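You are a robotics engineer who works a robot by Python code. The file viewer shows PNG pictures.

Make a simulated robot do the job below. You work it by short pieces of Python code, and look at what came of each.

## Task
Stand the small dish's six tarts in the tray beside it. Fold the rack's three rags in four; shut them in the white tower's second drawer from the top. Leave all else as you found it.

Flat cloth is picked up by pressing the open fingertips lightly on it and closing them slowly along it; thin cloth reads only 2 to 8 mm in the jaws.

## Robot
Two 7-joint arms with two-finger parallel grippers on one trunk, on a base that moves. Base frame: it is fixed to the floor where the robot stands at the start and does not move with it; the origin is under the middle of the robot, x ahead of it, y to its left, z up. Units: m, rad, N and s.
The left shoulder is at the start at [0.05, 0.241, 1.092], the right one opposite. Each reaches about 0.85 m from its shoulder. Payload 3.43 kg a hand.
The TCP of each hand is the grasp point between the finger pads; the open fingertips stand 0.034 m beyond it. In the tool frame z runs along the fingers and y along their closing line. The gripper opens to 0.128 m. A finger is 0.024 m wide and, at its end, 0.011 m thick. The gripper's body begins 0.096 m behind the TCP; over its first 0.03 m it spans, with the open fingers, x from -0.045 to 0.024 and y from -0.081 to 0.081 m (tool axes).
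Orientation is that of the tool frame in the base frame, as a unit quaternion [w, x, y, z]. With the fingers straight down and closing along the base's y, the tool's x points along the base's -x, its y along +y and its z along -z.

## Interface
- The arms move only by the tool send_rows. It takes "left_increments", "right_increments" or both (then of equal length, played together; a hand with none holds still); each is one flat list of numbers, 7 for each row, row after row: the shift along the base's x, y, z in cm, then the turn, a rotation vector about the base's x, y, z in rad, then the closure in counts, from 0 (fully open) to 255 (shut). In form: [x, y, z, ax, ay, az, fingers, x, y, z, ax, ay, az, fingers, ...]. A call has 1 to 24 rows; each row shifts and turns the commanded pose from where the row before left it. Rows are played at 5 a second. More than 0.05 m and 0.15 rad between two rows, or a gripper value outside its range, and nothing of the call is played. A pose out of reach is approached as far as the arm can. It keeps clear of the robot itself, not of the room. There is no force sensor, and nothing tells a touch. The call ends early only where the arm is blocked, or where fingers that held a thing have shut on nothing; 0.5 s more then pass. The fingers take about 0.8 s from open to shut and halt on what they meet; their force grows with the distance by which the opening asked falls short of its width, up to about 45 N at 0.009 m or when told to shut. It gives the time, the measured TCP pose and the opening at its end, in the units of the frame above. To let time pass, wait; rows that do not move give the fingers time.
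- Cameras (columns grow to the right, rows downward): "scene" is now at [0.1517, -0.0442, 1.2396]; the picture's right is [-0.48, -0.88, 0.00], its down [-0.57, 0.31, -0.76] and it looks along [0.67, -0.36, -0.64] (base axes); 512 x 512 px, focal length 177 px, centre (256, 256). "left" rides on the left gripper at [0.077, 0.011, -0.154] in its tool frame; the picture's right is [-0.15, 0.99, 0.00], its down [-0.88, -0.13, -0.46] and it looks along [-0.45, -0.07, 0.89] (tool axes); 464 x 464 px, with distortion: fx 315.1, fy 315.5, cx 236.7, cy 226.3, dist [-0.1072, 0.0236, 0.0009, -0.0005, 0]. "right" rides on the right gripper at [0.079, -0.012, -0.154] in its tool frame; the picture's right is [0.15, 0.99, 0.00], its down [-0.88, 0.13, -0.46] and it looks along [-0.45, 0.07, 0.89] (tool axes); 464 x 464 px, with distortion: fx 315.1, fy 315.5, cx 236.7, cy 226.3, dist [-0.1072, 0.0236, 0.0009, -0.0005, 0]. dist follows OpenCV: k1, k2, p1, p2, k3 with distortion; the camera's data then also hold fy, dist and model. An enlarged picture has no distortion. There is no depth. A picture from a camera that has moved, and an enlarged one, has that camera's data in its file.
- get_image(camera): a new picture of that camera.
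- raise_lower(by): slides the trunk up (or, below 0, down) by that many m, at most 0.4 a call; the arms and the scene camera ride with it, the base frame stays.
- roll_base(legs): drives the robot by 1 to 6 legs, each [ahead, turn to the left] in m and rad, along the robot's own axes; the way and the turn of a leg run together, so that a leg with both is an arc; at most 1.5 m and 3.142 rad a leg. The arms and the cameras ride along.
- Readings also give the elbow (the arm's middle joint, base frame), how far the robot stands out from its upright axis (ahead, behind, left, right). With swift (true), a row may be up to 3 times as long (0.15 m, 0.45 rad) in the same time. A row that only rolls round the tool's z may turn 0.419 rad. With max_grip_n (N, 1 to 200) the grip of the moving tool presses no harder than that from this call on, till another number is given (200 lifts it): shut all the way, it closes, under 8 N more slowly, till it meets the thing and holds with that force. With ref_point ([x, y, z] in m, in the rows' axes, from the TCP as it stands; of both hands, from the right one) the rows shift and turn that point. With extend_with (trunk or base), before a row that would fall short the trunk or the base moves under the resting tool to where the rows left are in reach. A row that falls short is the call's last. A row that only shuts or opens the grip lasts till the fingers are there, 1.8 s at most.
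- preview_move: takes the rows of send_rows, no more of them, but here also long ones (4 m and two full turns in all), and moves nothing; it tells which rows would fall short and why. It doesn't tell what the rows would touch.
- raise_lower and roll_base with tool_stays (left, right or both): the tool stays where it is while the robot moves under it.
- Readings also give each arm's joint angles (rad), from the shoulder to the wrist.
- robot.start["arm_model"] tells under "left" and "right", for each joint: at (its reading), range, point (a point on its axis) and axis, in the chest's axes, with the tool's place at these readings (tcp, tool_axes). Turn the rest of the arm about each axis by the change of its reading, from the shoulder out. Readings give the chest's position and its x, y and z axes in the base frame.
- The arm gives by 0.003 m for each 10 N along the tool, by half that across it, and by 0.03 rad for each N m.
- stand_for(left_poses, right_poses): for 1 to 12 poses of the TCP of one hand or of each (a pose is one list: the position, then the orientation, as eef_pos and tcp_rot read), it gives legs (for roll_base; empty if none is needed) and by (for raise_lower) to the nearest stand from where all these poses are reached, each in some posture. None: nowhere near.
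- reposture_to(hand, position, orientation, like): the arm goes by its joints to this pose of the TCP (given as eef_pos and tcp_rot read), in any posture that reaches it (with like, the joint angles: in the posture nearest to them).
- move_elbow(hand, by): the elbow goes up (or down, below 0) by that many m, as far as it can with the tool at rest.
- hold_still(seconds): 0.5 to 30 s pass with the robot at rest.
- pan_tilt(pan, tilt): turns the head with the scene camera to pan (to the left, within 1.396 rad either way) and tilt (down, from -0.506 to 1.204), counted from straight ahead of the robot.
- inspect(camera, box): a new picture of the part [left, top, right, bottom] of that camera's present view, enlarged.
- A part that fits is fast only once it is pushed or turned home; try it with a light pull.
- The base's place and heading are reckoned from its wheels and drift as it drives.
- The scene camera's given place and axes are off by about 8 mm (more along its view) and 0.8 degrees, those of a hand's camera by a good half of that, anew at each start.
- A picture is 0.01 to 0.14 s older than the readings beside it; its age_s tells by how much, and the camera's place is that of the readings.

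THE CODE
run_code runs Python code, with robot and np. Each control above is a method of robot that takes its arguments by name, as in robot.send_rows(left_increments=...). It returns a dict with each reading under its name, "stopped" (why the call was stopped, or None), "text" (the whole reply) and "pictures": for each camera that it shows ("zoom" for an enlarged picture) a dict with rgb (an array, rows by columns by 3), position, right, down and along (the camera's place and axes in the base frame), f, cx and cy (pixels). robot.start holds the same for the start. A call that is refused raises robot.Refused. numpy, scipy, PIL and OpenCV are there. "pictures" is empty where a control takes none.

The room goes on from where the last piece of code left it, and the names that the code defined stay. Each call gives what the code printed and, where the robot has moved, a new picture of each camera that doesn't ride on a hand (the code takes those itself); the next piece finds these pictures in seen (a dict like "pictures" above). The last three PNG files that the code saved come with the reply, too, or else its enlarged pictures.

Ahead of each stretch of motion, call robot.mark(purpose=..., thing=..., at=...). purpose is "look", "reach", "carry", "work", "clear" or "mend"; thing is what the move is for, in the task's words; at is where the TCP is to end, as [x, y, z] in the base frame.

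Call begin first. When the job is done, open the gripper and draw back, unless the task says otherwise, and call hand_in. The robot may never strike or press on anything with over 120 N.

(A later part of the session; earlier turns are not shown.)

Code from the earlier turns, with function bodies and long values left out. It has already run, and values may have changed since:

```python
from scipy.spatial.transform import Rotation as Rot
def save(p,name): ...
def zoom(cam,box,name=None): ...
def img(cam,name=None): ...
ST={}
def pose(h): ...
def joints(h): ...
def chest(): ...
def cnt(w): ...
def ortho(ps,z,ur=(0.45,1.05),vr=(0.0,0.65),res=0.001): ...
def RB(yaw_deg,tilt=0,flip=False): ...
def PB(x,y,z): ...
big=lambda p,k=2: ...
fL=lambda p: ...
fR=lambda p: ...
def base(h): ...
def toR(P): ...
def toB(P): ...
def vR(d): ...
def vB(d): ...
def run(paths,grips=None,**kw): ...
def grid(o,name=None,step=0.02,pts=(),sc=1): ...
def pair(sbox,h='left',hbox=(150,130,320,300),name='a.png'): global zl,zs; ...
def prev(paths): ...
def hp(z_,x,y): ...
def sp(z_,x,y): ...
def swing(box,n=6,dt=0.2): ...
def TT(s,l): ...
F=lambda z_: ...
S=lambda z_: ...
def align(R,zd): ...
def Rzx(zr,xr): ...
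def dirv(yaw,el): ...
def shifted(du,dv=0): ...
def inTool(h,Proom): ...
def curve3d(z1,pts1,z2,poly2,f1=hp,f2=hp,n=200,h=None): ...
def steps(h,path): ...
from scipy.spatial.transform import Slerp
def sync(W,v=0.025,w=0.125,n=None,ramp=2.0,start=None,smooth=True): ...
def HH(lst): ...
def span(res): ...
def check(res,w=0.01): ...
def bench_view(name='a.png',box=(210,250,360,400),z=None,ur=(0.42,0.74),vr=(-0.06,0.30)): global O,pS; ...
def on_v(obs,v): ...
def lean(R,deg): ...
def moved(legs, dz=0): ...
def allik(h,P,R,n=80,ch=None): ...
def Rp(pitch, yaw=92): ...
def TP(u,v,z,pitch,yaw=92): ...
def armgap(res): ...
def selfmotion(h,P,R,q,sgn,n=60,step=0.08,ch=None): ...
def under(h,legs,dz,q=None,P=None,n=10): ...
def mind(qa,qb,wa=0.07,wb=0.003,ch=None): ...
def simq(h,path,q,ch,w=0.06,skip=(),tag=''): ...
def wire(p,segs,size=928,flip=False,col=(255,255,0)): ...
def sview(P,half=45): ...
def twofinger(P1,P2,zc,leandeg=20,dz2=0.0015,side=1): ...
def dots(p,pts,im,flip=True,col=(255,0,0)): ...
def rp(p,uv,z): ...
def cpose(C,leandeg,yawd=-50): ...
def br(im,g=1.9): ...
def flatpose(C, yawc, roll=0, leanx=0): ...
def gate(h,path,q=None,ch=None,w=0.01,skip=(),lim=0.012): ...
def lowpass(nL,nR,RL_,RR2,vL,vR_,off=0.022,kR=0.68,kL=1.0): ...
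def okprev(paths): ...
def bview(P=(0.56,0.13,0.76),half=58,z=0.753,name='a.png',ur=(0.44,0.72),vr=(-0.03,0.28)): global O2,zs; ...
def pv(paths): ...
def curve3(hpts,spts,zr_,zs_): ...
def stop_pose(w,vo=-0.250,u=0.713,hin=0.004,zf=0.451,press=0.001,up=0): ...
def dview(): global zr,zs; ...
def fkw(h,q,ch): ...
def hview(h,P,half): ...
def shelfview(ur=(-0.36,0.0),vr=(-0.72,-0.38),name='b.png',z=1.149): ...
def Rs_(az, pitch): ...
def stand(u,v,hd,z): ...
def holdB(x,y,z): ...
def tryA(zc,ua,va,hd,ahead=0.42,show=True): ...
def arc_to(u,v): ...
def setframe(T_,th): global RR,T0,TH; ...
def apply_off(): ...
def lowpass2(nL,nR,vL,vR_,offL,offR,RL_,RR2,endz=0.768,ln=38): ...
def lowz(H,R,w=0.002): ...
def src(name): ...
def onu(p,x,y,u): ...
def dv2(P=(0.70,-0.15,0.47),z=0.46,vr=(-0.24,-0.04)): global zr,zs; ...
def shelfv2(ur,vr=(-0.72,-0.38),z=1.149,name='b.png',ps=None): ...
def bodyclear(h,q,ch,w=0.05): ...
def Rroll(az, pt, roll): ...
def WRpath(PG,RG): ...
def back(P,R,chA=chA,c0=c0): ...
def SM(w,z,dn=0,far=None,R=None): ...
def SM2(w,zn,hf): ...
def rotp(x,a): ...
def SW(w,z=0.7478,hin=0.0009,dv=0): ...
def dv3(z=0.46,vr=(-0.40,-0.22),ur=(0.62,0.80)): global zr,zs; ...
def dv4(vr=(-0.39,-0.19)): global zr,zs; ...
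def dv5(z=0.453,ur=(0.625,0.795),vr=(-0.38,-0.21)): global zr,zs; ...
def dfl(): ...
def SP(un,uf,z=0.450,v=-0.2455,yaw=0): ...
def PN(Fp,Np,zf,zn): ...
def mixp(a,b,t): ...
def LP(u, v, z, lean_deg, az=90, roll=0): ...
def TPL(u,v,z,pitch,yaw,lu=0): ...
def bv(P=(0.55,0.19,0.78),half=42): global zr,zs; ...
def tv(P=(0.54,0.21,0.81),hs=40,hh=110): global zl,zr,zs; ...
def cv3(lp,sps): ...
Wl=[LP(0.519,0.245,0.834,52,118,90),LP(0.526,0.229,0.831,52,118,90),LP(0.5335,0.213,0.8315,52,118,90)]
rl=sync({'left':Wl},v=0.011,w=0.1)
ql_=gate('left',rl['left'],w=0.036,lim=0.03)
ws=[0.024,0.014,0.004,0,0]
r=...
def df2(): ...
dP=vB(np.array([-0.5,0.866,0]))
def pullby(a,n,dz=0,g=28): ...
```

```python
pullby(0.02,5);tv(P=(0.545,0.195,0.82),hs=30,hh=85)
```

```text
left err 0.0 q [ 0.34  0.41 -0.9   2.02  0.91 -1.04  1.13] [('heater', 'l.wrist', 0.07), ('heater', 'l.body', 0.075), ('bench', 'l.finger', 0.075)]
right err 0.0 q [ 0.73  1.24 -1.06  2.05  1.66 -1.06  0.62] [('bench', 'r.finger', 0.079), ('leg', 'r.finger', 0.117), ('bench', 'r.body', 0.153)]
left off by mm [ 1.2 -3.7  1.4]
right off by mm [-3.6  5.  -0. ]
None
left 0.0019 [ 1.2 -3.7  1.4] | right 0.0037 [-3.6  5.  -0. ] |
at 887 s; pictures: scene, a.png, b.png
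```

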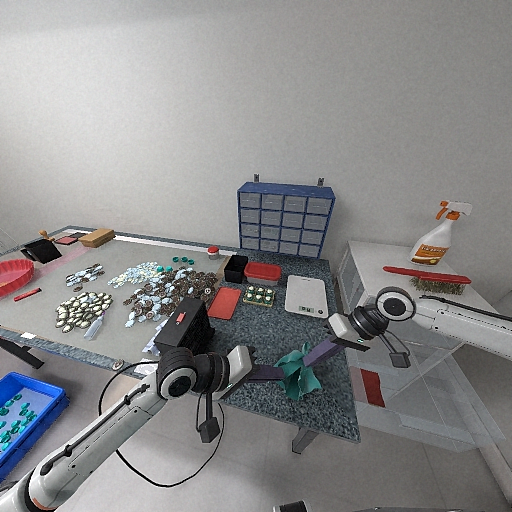

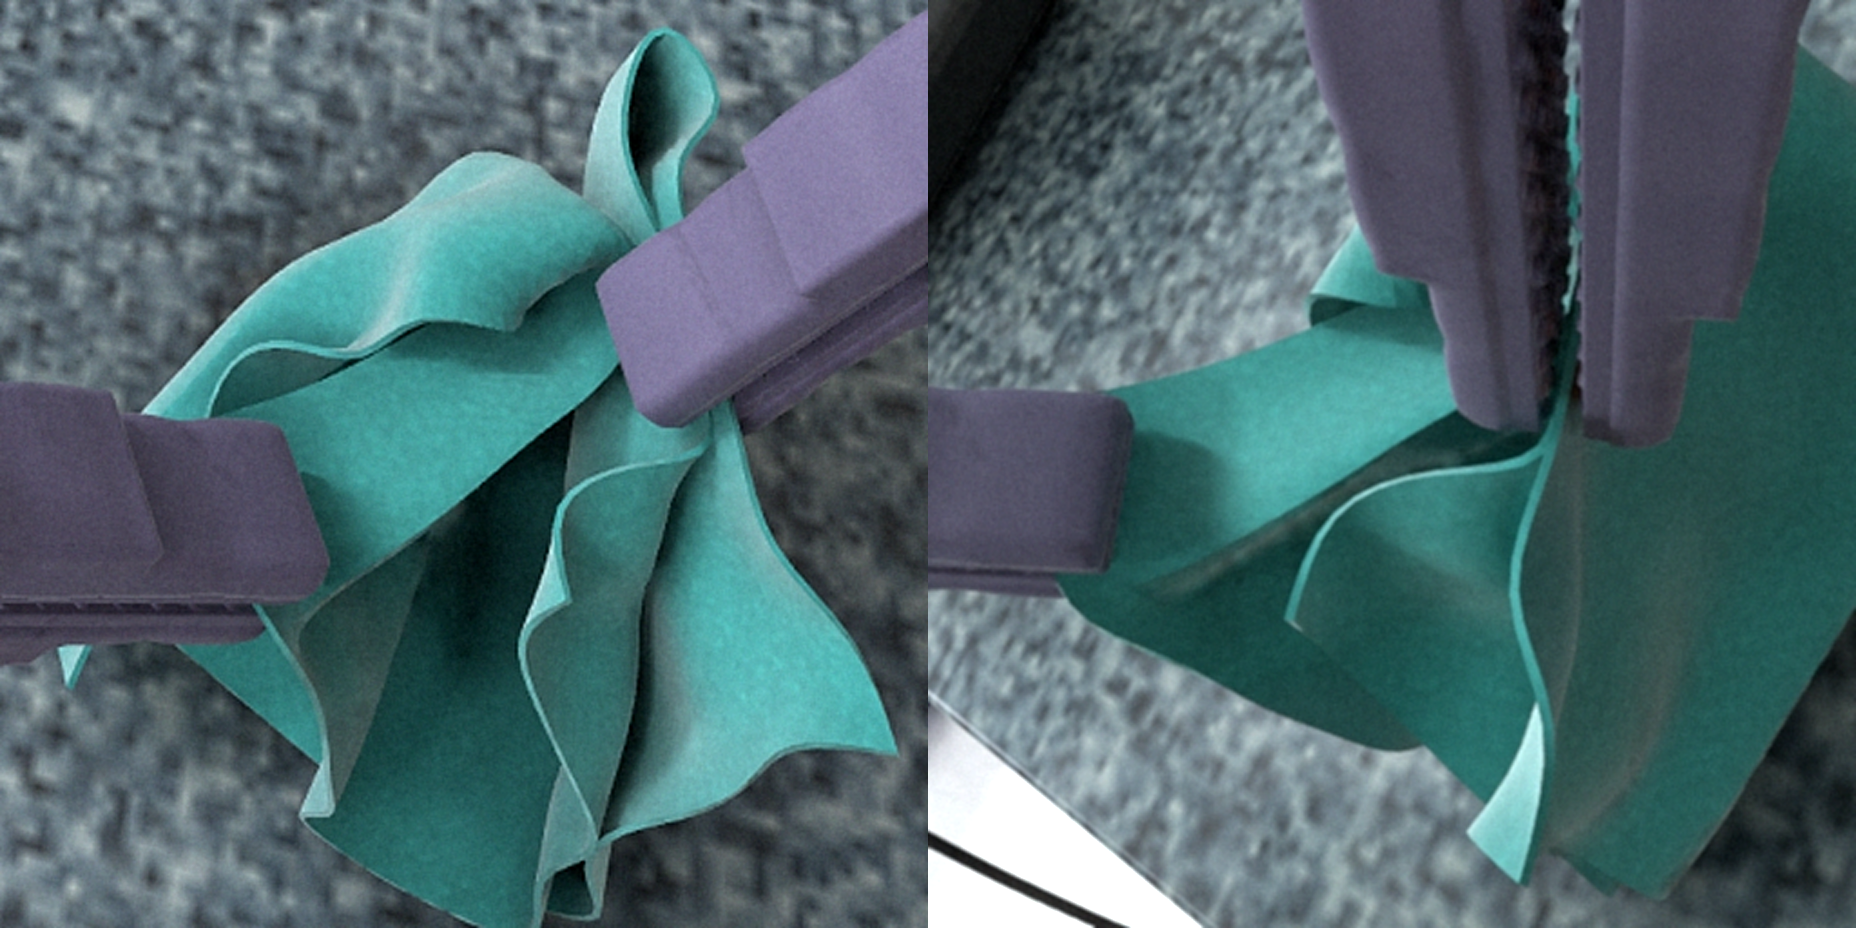

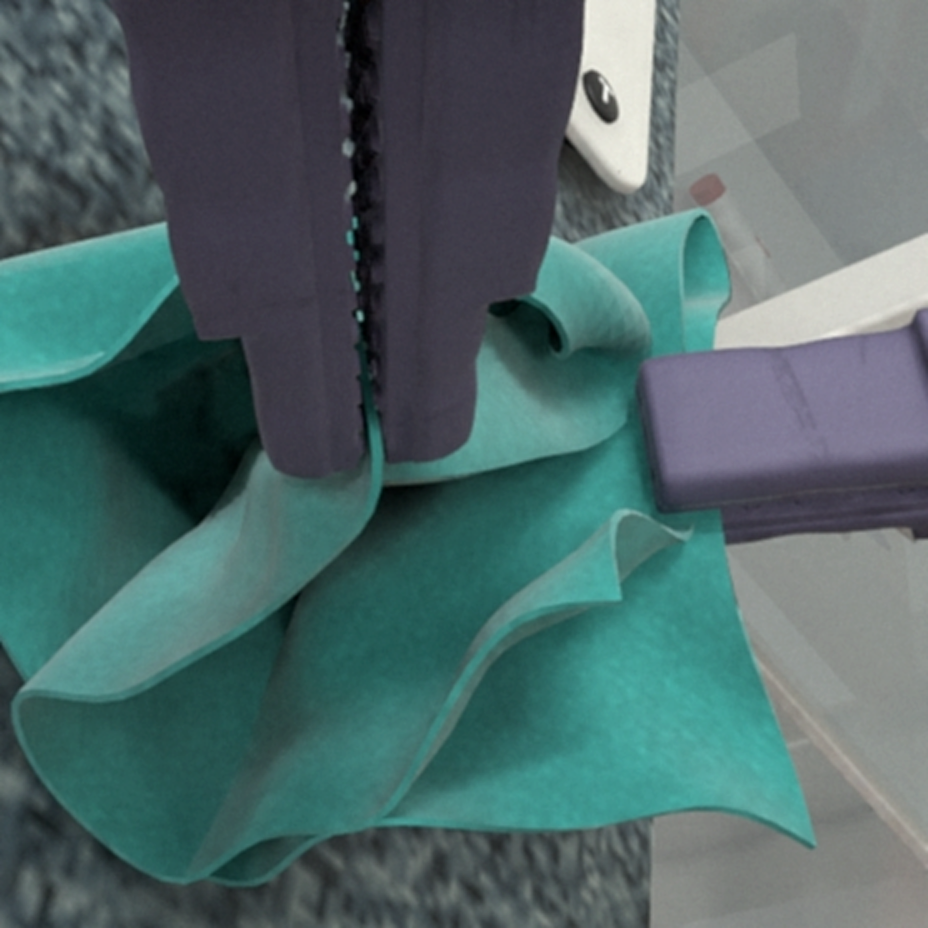

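```python
Pq=(0.571,0.167,0.829)
z1=hview('left',Pq,26);z2=hview('right',Pq,26);z3=sview(Pq,10)
save(br(np.hstack([F(z1),F(z2)]),1.5),'a.png');save(br(S(z3),1.5),'b.png')
for h in('left','right'):
    p_,R_=pose(h);print(h,toR(p_+0.034*R_[:,2]),Rot.from_matrix(R_@base(h)[1].T).as_rotvec().round(4))
```

```text
left [0.5224 0.2307 0.8333] [-0.0149 -0.0052  0.0007]
right [0.5645 0.1638 0.8323] [0.0173 0.005  0.0054]
at 887 s; pictures: a.png, b.png
```

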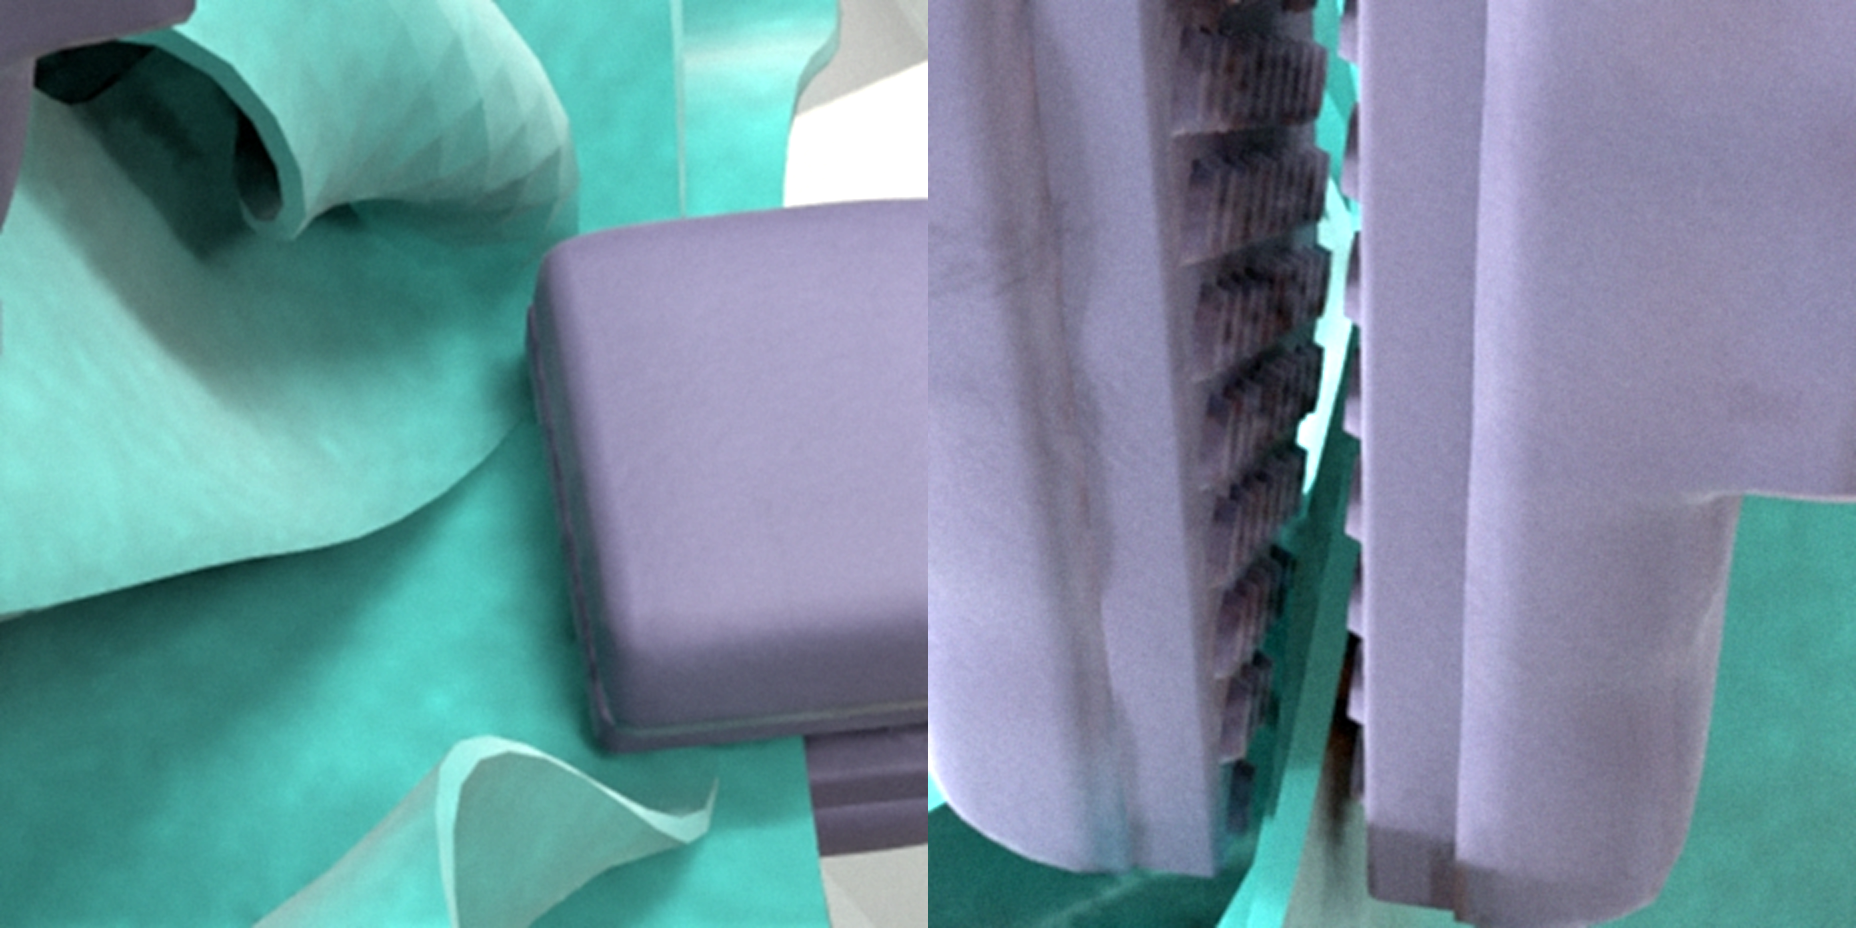

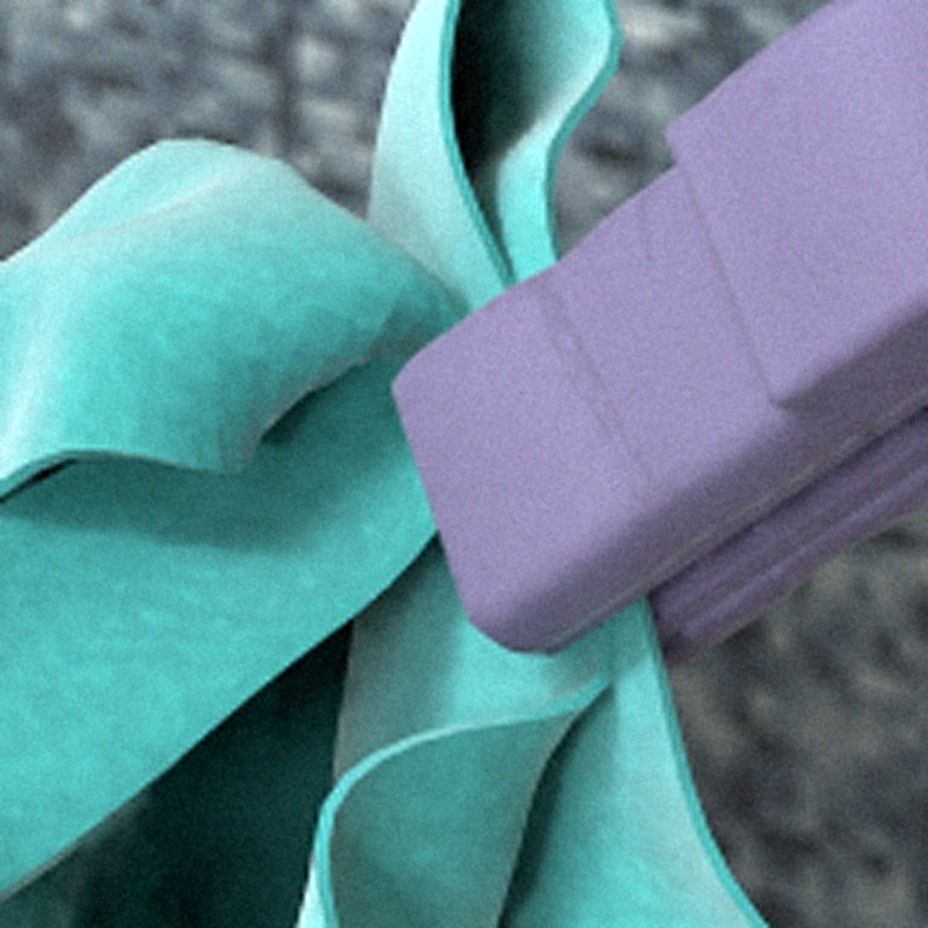

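```python
r=run({'right':[base('right')]*4},{'right':255},max_grip_n=5);print(r['stopped']);df2()
tv(P=(0.545,0.195,0.82),hs=30,hh=85)
```

```text
right off by mm [1.4 0.2 0.7]
None
left 0.0019 [-1.   1.  -0.3] | right 0.0032 [1.4 0.2 0.7] |
at 888 s; pictures: scene, a.png, b.png
```

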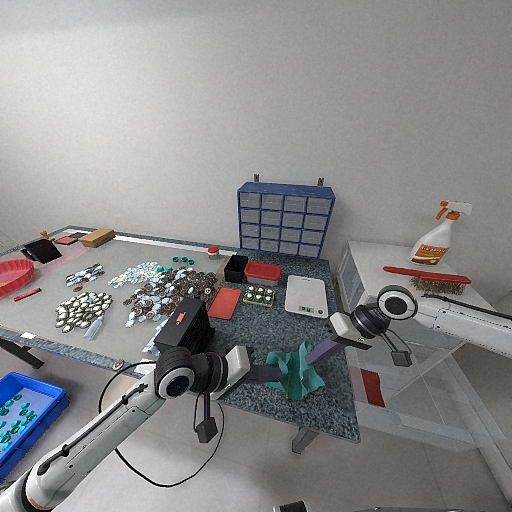

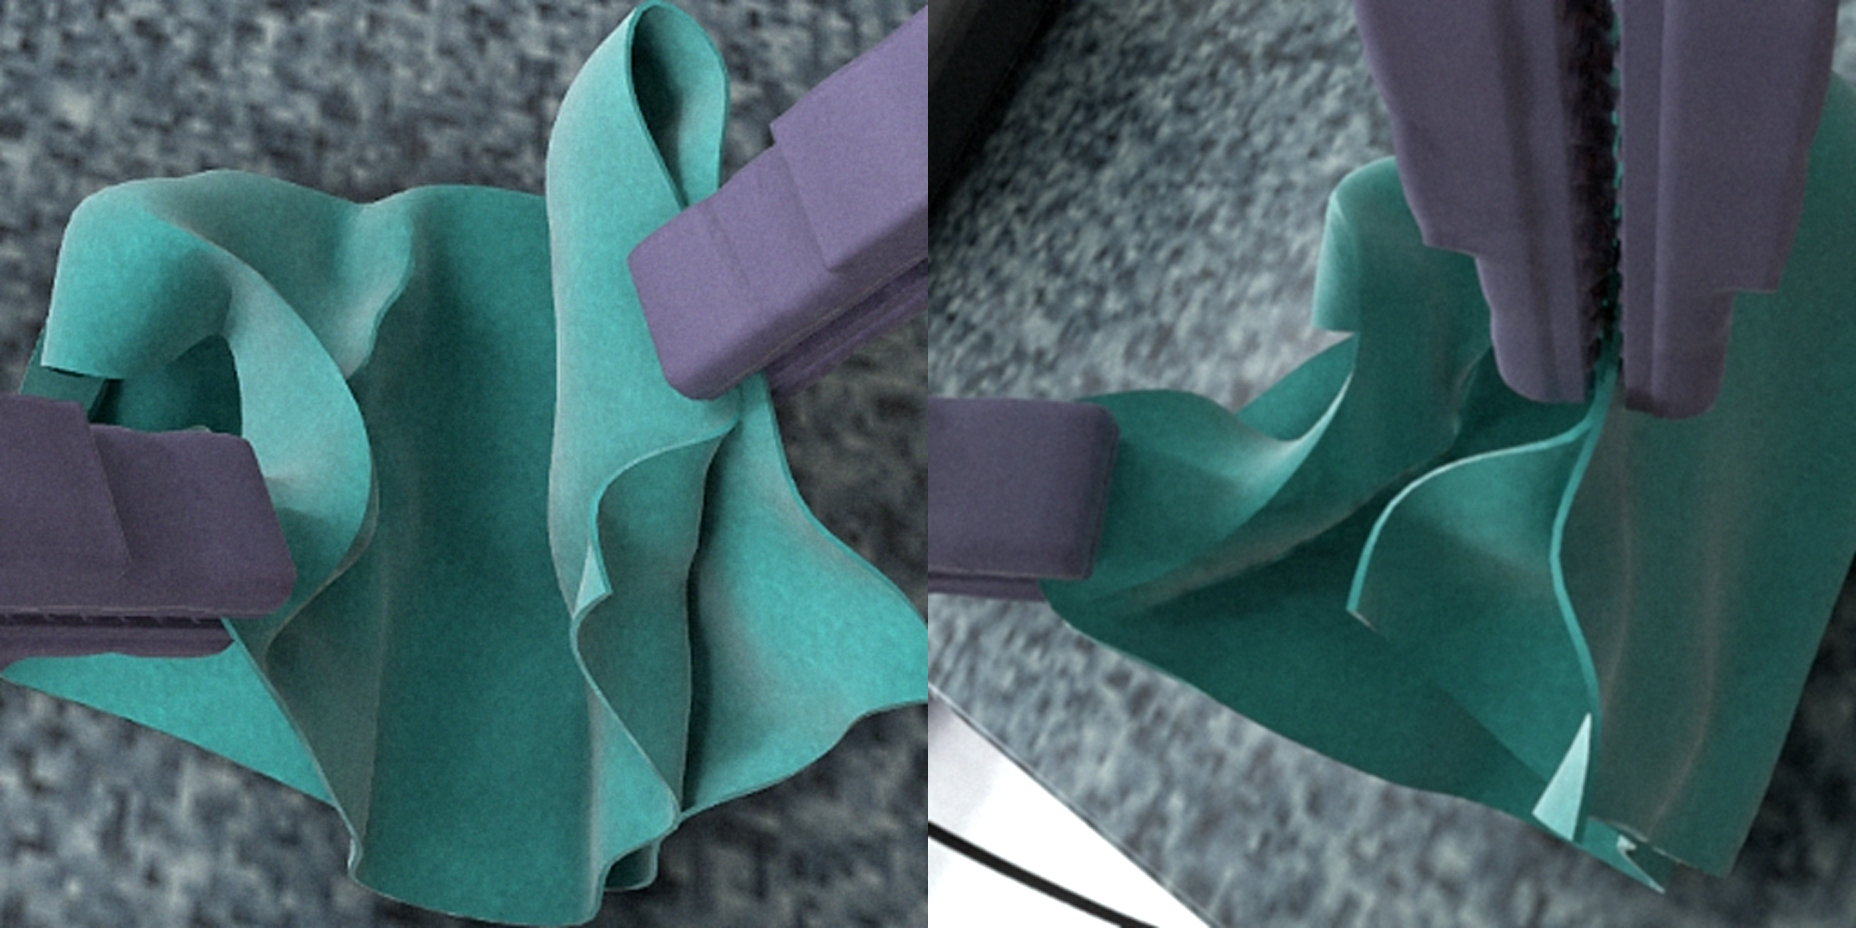

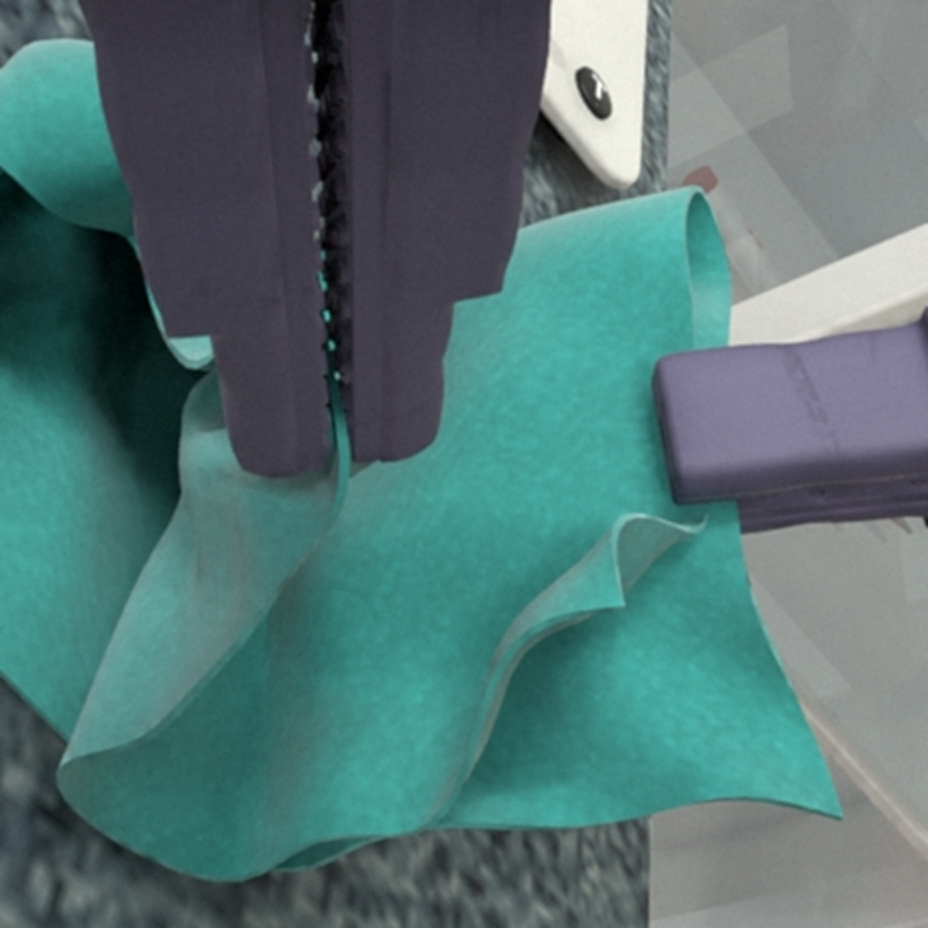

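```python
zs=sview((0.55,0.20,0.77),50);pl=fL(img('left'));pr=fR(img('right'))
O2=ortho([zs],0.752,ur=(0.44,0.72),vr=(0.06,0.34),res=0.28/928)
save(br(np.hstack([S(zs),grid(O2)]),1.2),'a.png');save(br(np.hstack([big(pl)[::-1,::-1],big(pr)[::-1,::-1]]),1.2),'b.png')
```

```text
at 888 s; pictures: a.png, b.png
```

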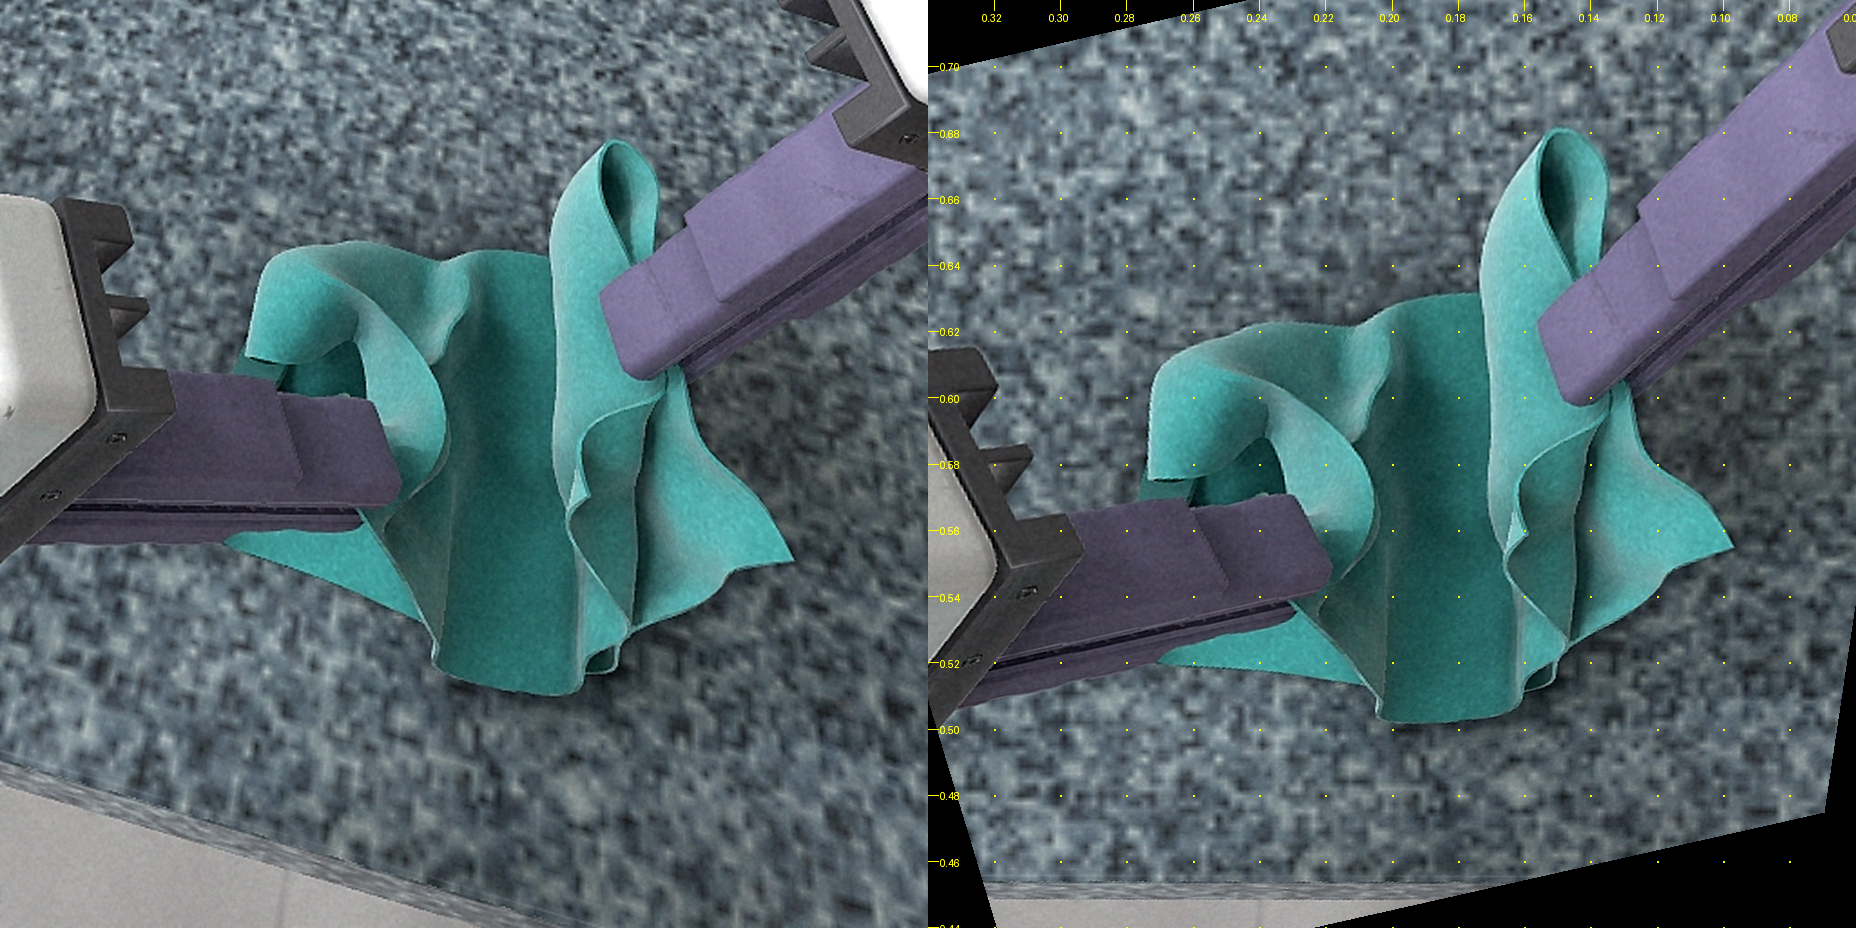

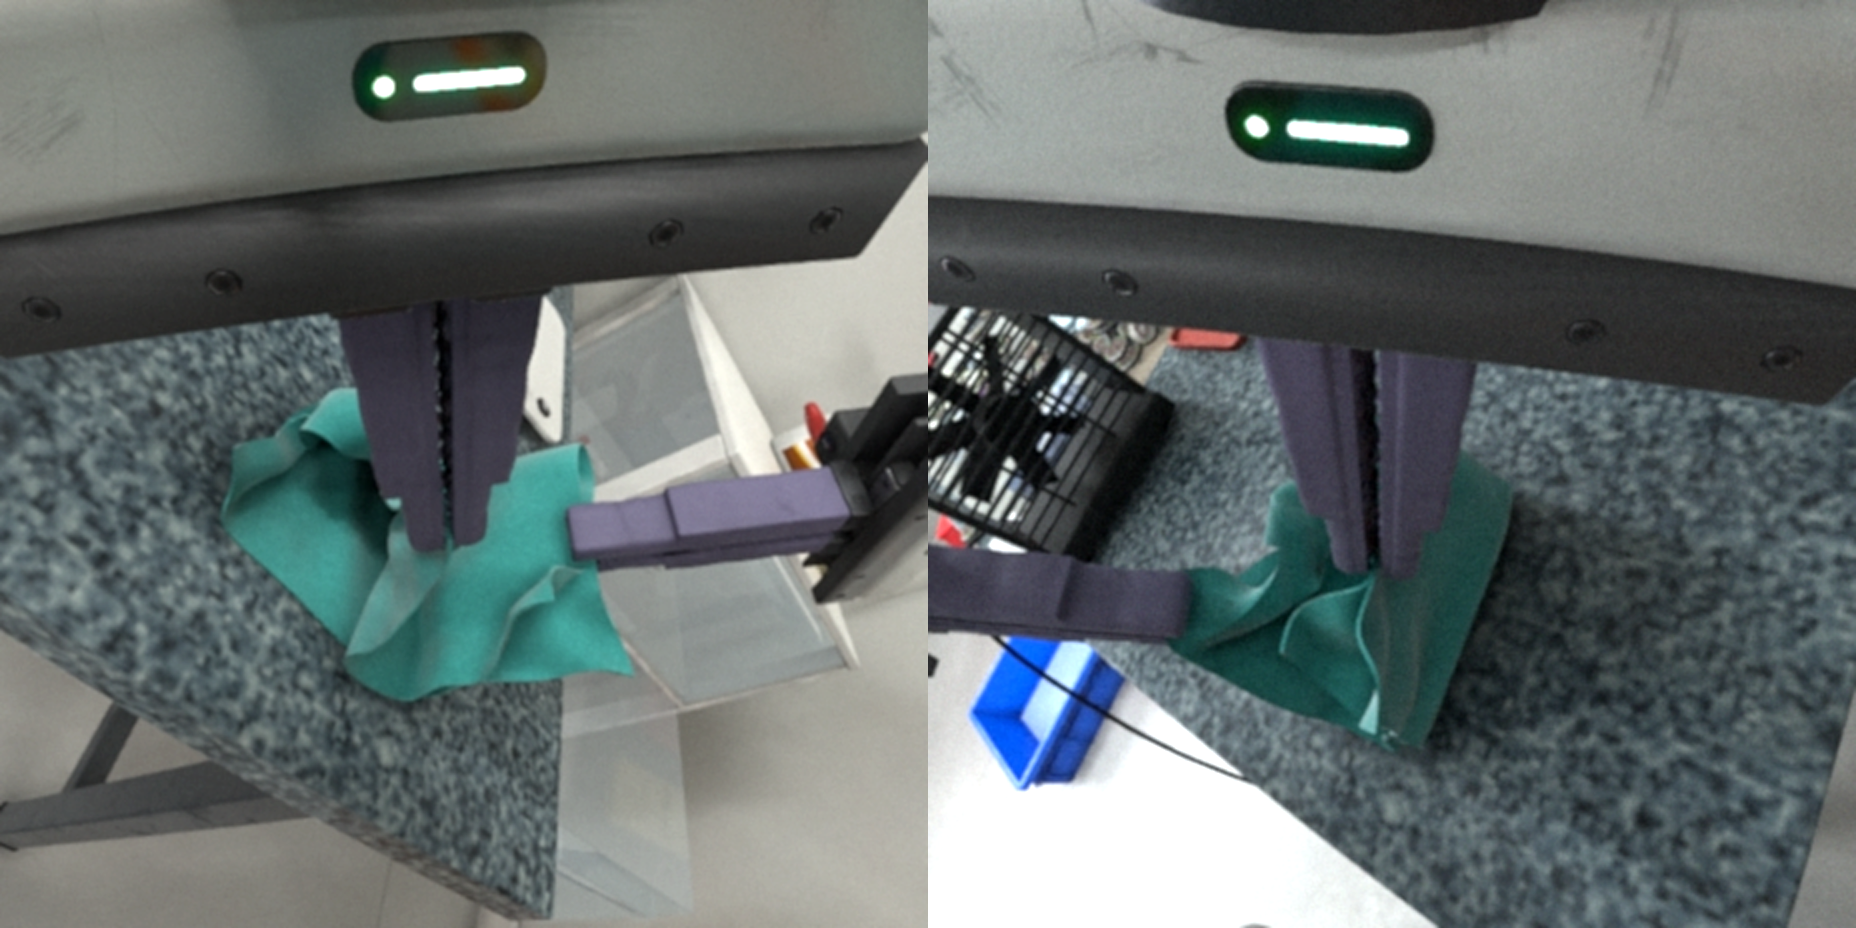

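```python
ch=chest()
for end in [TP(0.585,0.22,1.005,-55,95),TP(0.585,0.22,1.005,-45,95),TP(0.60,0.24,1.005,-60,92),TP(0.57,0.25,1.005,-50,92)]:
    Wr=[TP(0.572,0.19,0.90,-57,102),end]
    r3=sync({'right':Wr},v=0.025,w=0.1);qr_=simq('right',r3['right'],joints('right'),ch,0.004)
xl=base('left');Rl_=xl[1]
TRV=(PB(0.45,0.20,1.24),RB(-35,0.88));print(toR(TRV[0]))
Rm_=Slerp([0,1],Rot.from_matrix([Rl_,TRV[1]]))
Wl=[(xl[0]-Rl_[:,2]*0.035,Rl_),(xl[0]-Rl_[:,2]*0.07+[0,0,0.06],Rm_(0.1).as_matrix()),(toB(np.array([0.485,0.39,1.03])),Rm_(0.25).as_matrix())]
rl=sync({'left':Wl},v=0.03,w=0.12);ql_=simq('left',rl['left'],joints('left'),ch,0.04);print(mind(ql_,qr_,0.04,0.003),len(rl['left']),len(r3['right']))
```

```text
right err 0.0 q [ 1.07  1.15 -0.88  2.2   1.73 -1.29  1.24] elb [ 0.51 -0.21  1.14] [('bench', 'r.finger', 0.085), ('leg', 'r.finger', 0.124), ('bench', 'r.body', 0.159), ('post', 'r.fore', 0.164)]
 right err 0.0 q [ 0.93  1.29 -0.85  2.21  1.86 -1.05  1.05] elb [ 0.48 -0.24  1.14] [('bench', 'r.finger', 0.084), ('leg', 'r.finger', 0.123), ('bench', 'r.body', 0.158), ('post', 'r.fore', 0.162)]
 right err 0.0 q [ 1.16  0.99 -0.93  2.13  1.63 -1.42  1.39] elb [ 0.54 -0.17  1.13] [('bench', 'r.finger', 0.085), ('leg', 'r.finger', 0.124), ('bench', 'r.body', 0.159), ('post', 'r.fore', 0.164)]
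 right err 0.0 q [ 1.03  1.13 -0.89  2.27  1.65 -1.17  1.37] elb [ 0.51 -0.21  1.13] [('bench', 'r.finger', 0.085), ('leg', 'r.finger', 0.124), ('bench', 'r.body', 0.159), ('post', 'r.fore', 0.164)]
[0.5135 0.56   1.24  ]
 left err 0.0 q [ 0.66  0.71 -0.55  2.38  1.31 -1.42  1.18] elb [0.21 0.7  1.01] [('heater', 'l.body', 0.05), ('bench', 'l.finger', 0.065), ('heater', 'l.wrist', 0.07), ('heater', 'l.fore', 0.081)]
(0.104, 'l.finger', 'r.finger') 9 9
at 888 s; pictures: none, as the robot has not moved
```

```python
robot.mark(purpose='mend',thing='teal rag: let the strip hang straight',at=[float(x) for x in TP(0.585,0.22,1.005,-55,95)[0]])
r=run({'left':[base('left')]*2,'right':[base('right')]*2},{'left':cnt(0.03),'right':255},max_grip_n=16);df2()
Wr=[TP(0.575,0.165,0.90,-57,102),TP(0.585,0.215,1.005,-55,95)]
rr=sync({'right':Wr},v=0.02,w=0.1,ramp=3);rl=sync({'left':Wl},v=0.028,w=0.12)
Pr=[base('right')]*2+rr['right']
gate('right',Pr,w=0.004,lim=0.03);gate('left',rl['left'],w=0.044,lim=0.03);okprev({'right':Pr});okprev(rl)
r=run({'left':rl['left'],'right':Pr},{'left':cnt(0.044),'right':255});df2()
zs=sview((0.58,0.22,0.88),62);pl=fL(img('left'));zr=fR(zoom('right',(70,30,390,350)))
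save(br(np.hstack([S(zs),F(zr)]),1.2),'a.png');save(br(big(pl)[::-1,::-1],1.2),'b.png')
```

```text
right off by mm [1.1 0.4 0.7]
left 0.0299 [-0.7  0.7 -0.1] | right 0.0027 [1.1 0.4 0.7] | 
right err 0.0 q [ 1.06  1.17 -0.87  2.2   1.75 -1.29  1.23] [('bench', 'r.finger', 0.079), ('leg', 'r.finger', 0.117), ('post', 'r.fore', 0.152)]
left err 0.0 q [ 0.66  0.71 -0.55  2.38  1.31 -1.42  1.18] [('heater', 'l.body', 0.051), ('bench', 'l.finger', 0.063), ('heater', 'l.wrist', 0.07)]
every row is in reach
every row is in reach
left 0.0439 [-1.   0.3 -0.4] | right 0.0027 [0.7 0.3 0.5] |
at 893 s; pictures: scene, a.png, b.png
```

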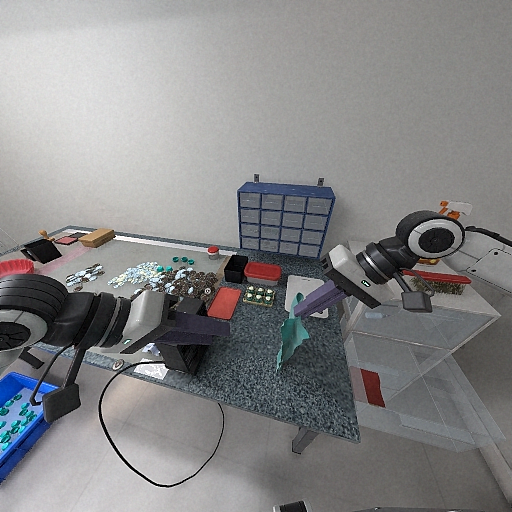

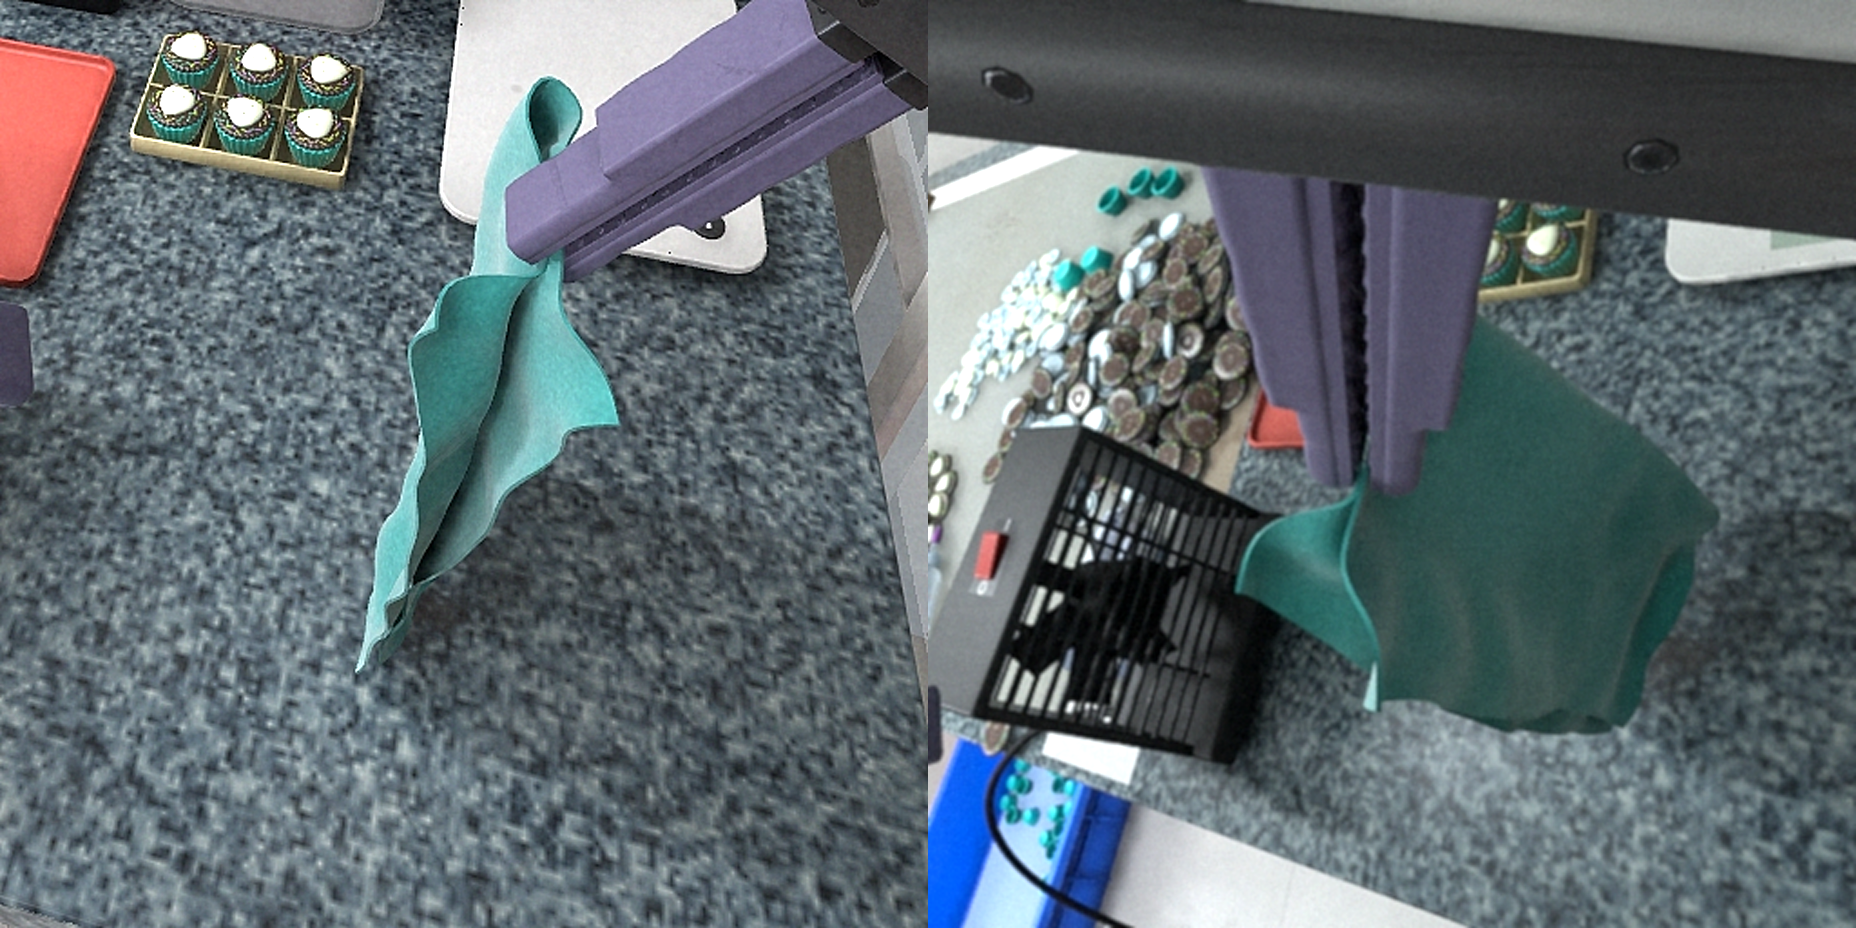

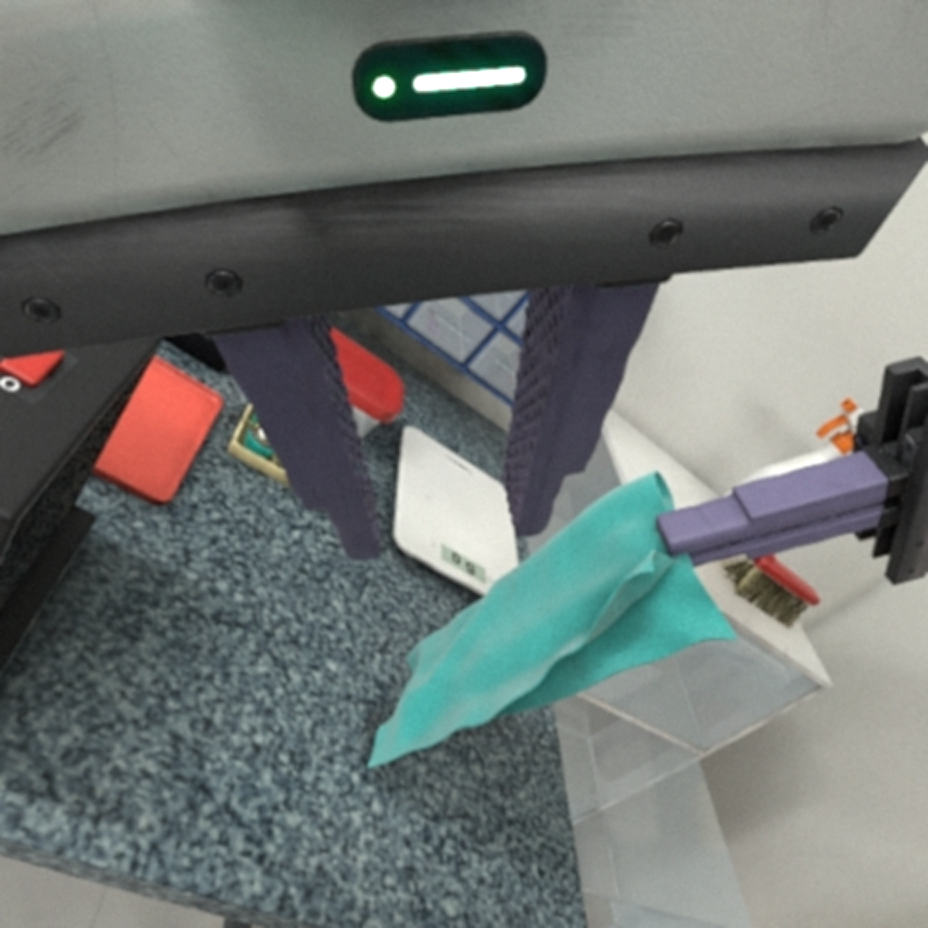

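```python
Pq=(0.59,0.225,0.80)
zs=sview(Pq,28);zl=hview('left',Pq,62);zr=hview('right',Pq,62)
save(br(np.hstack([S(zs),F(zl)]),1.3),'a.png');save(br(F(zr),1.5),'b.png')
```

```text
at 895 s; pictures: a.png, b.png
```

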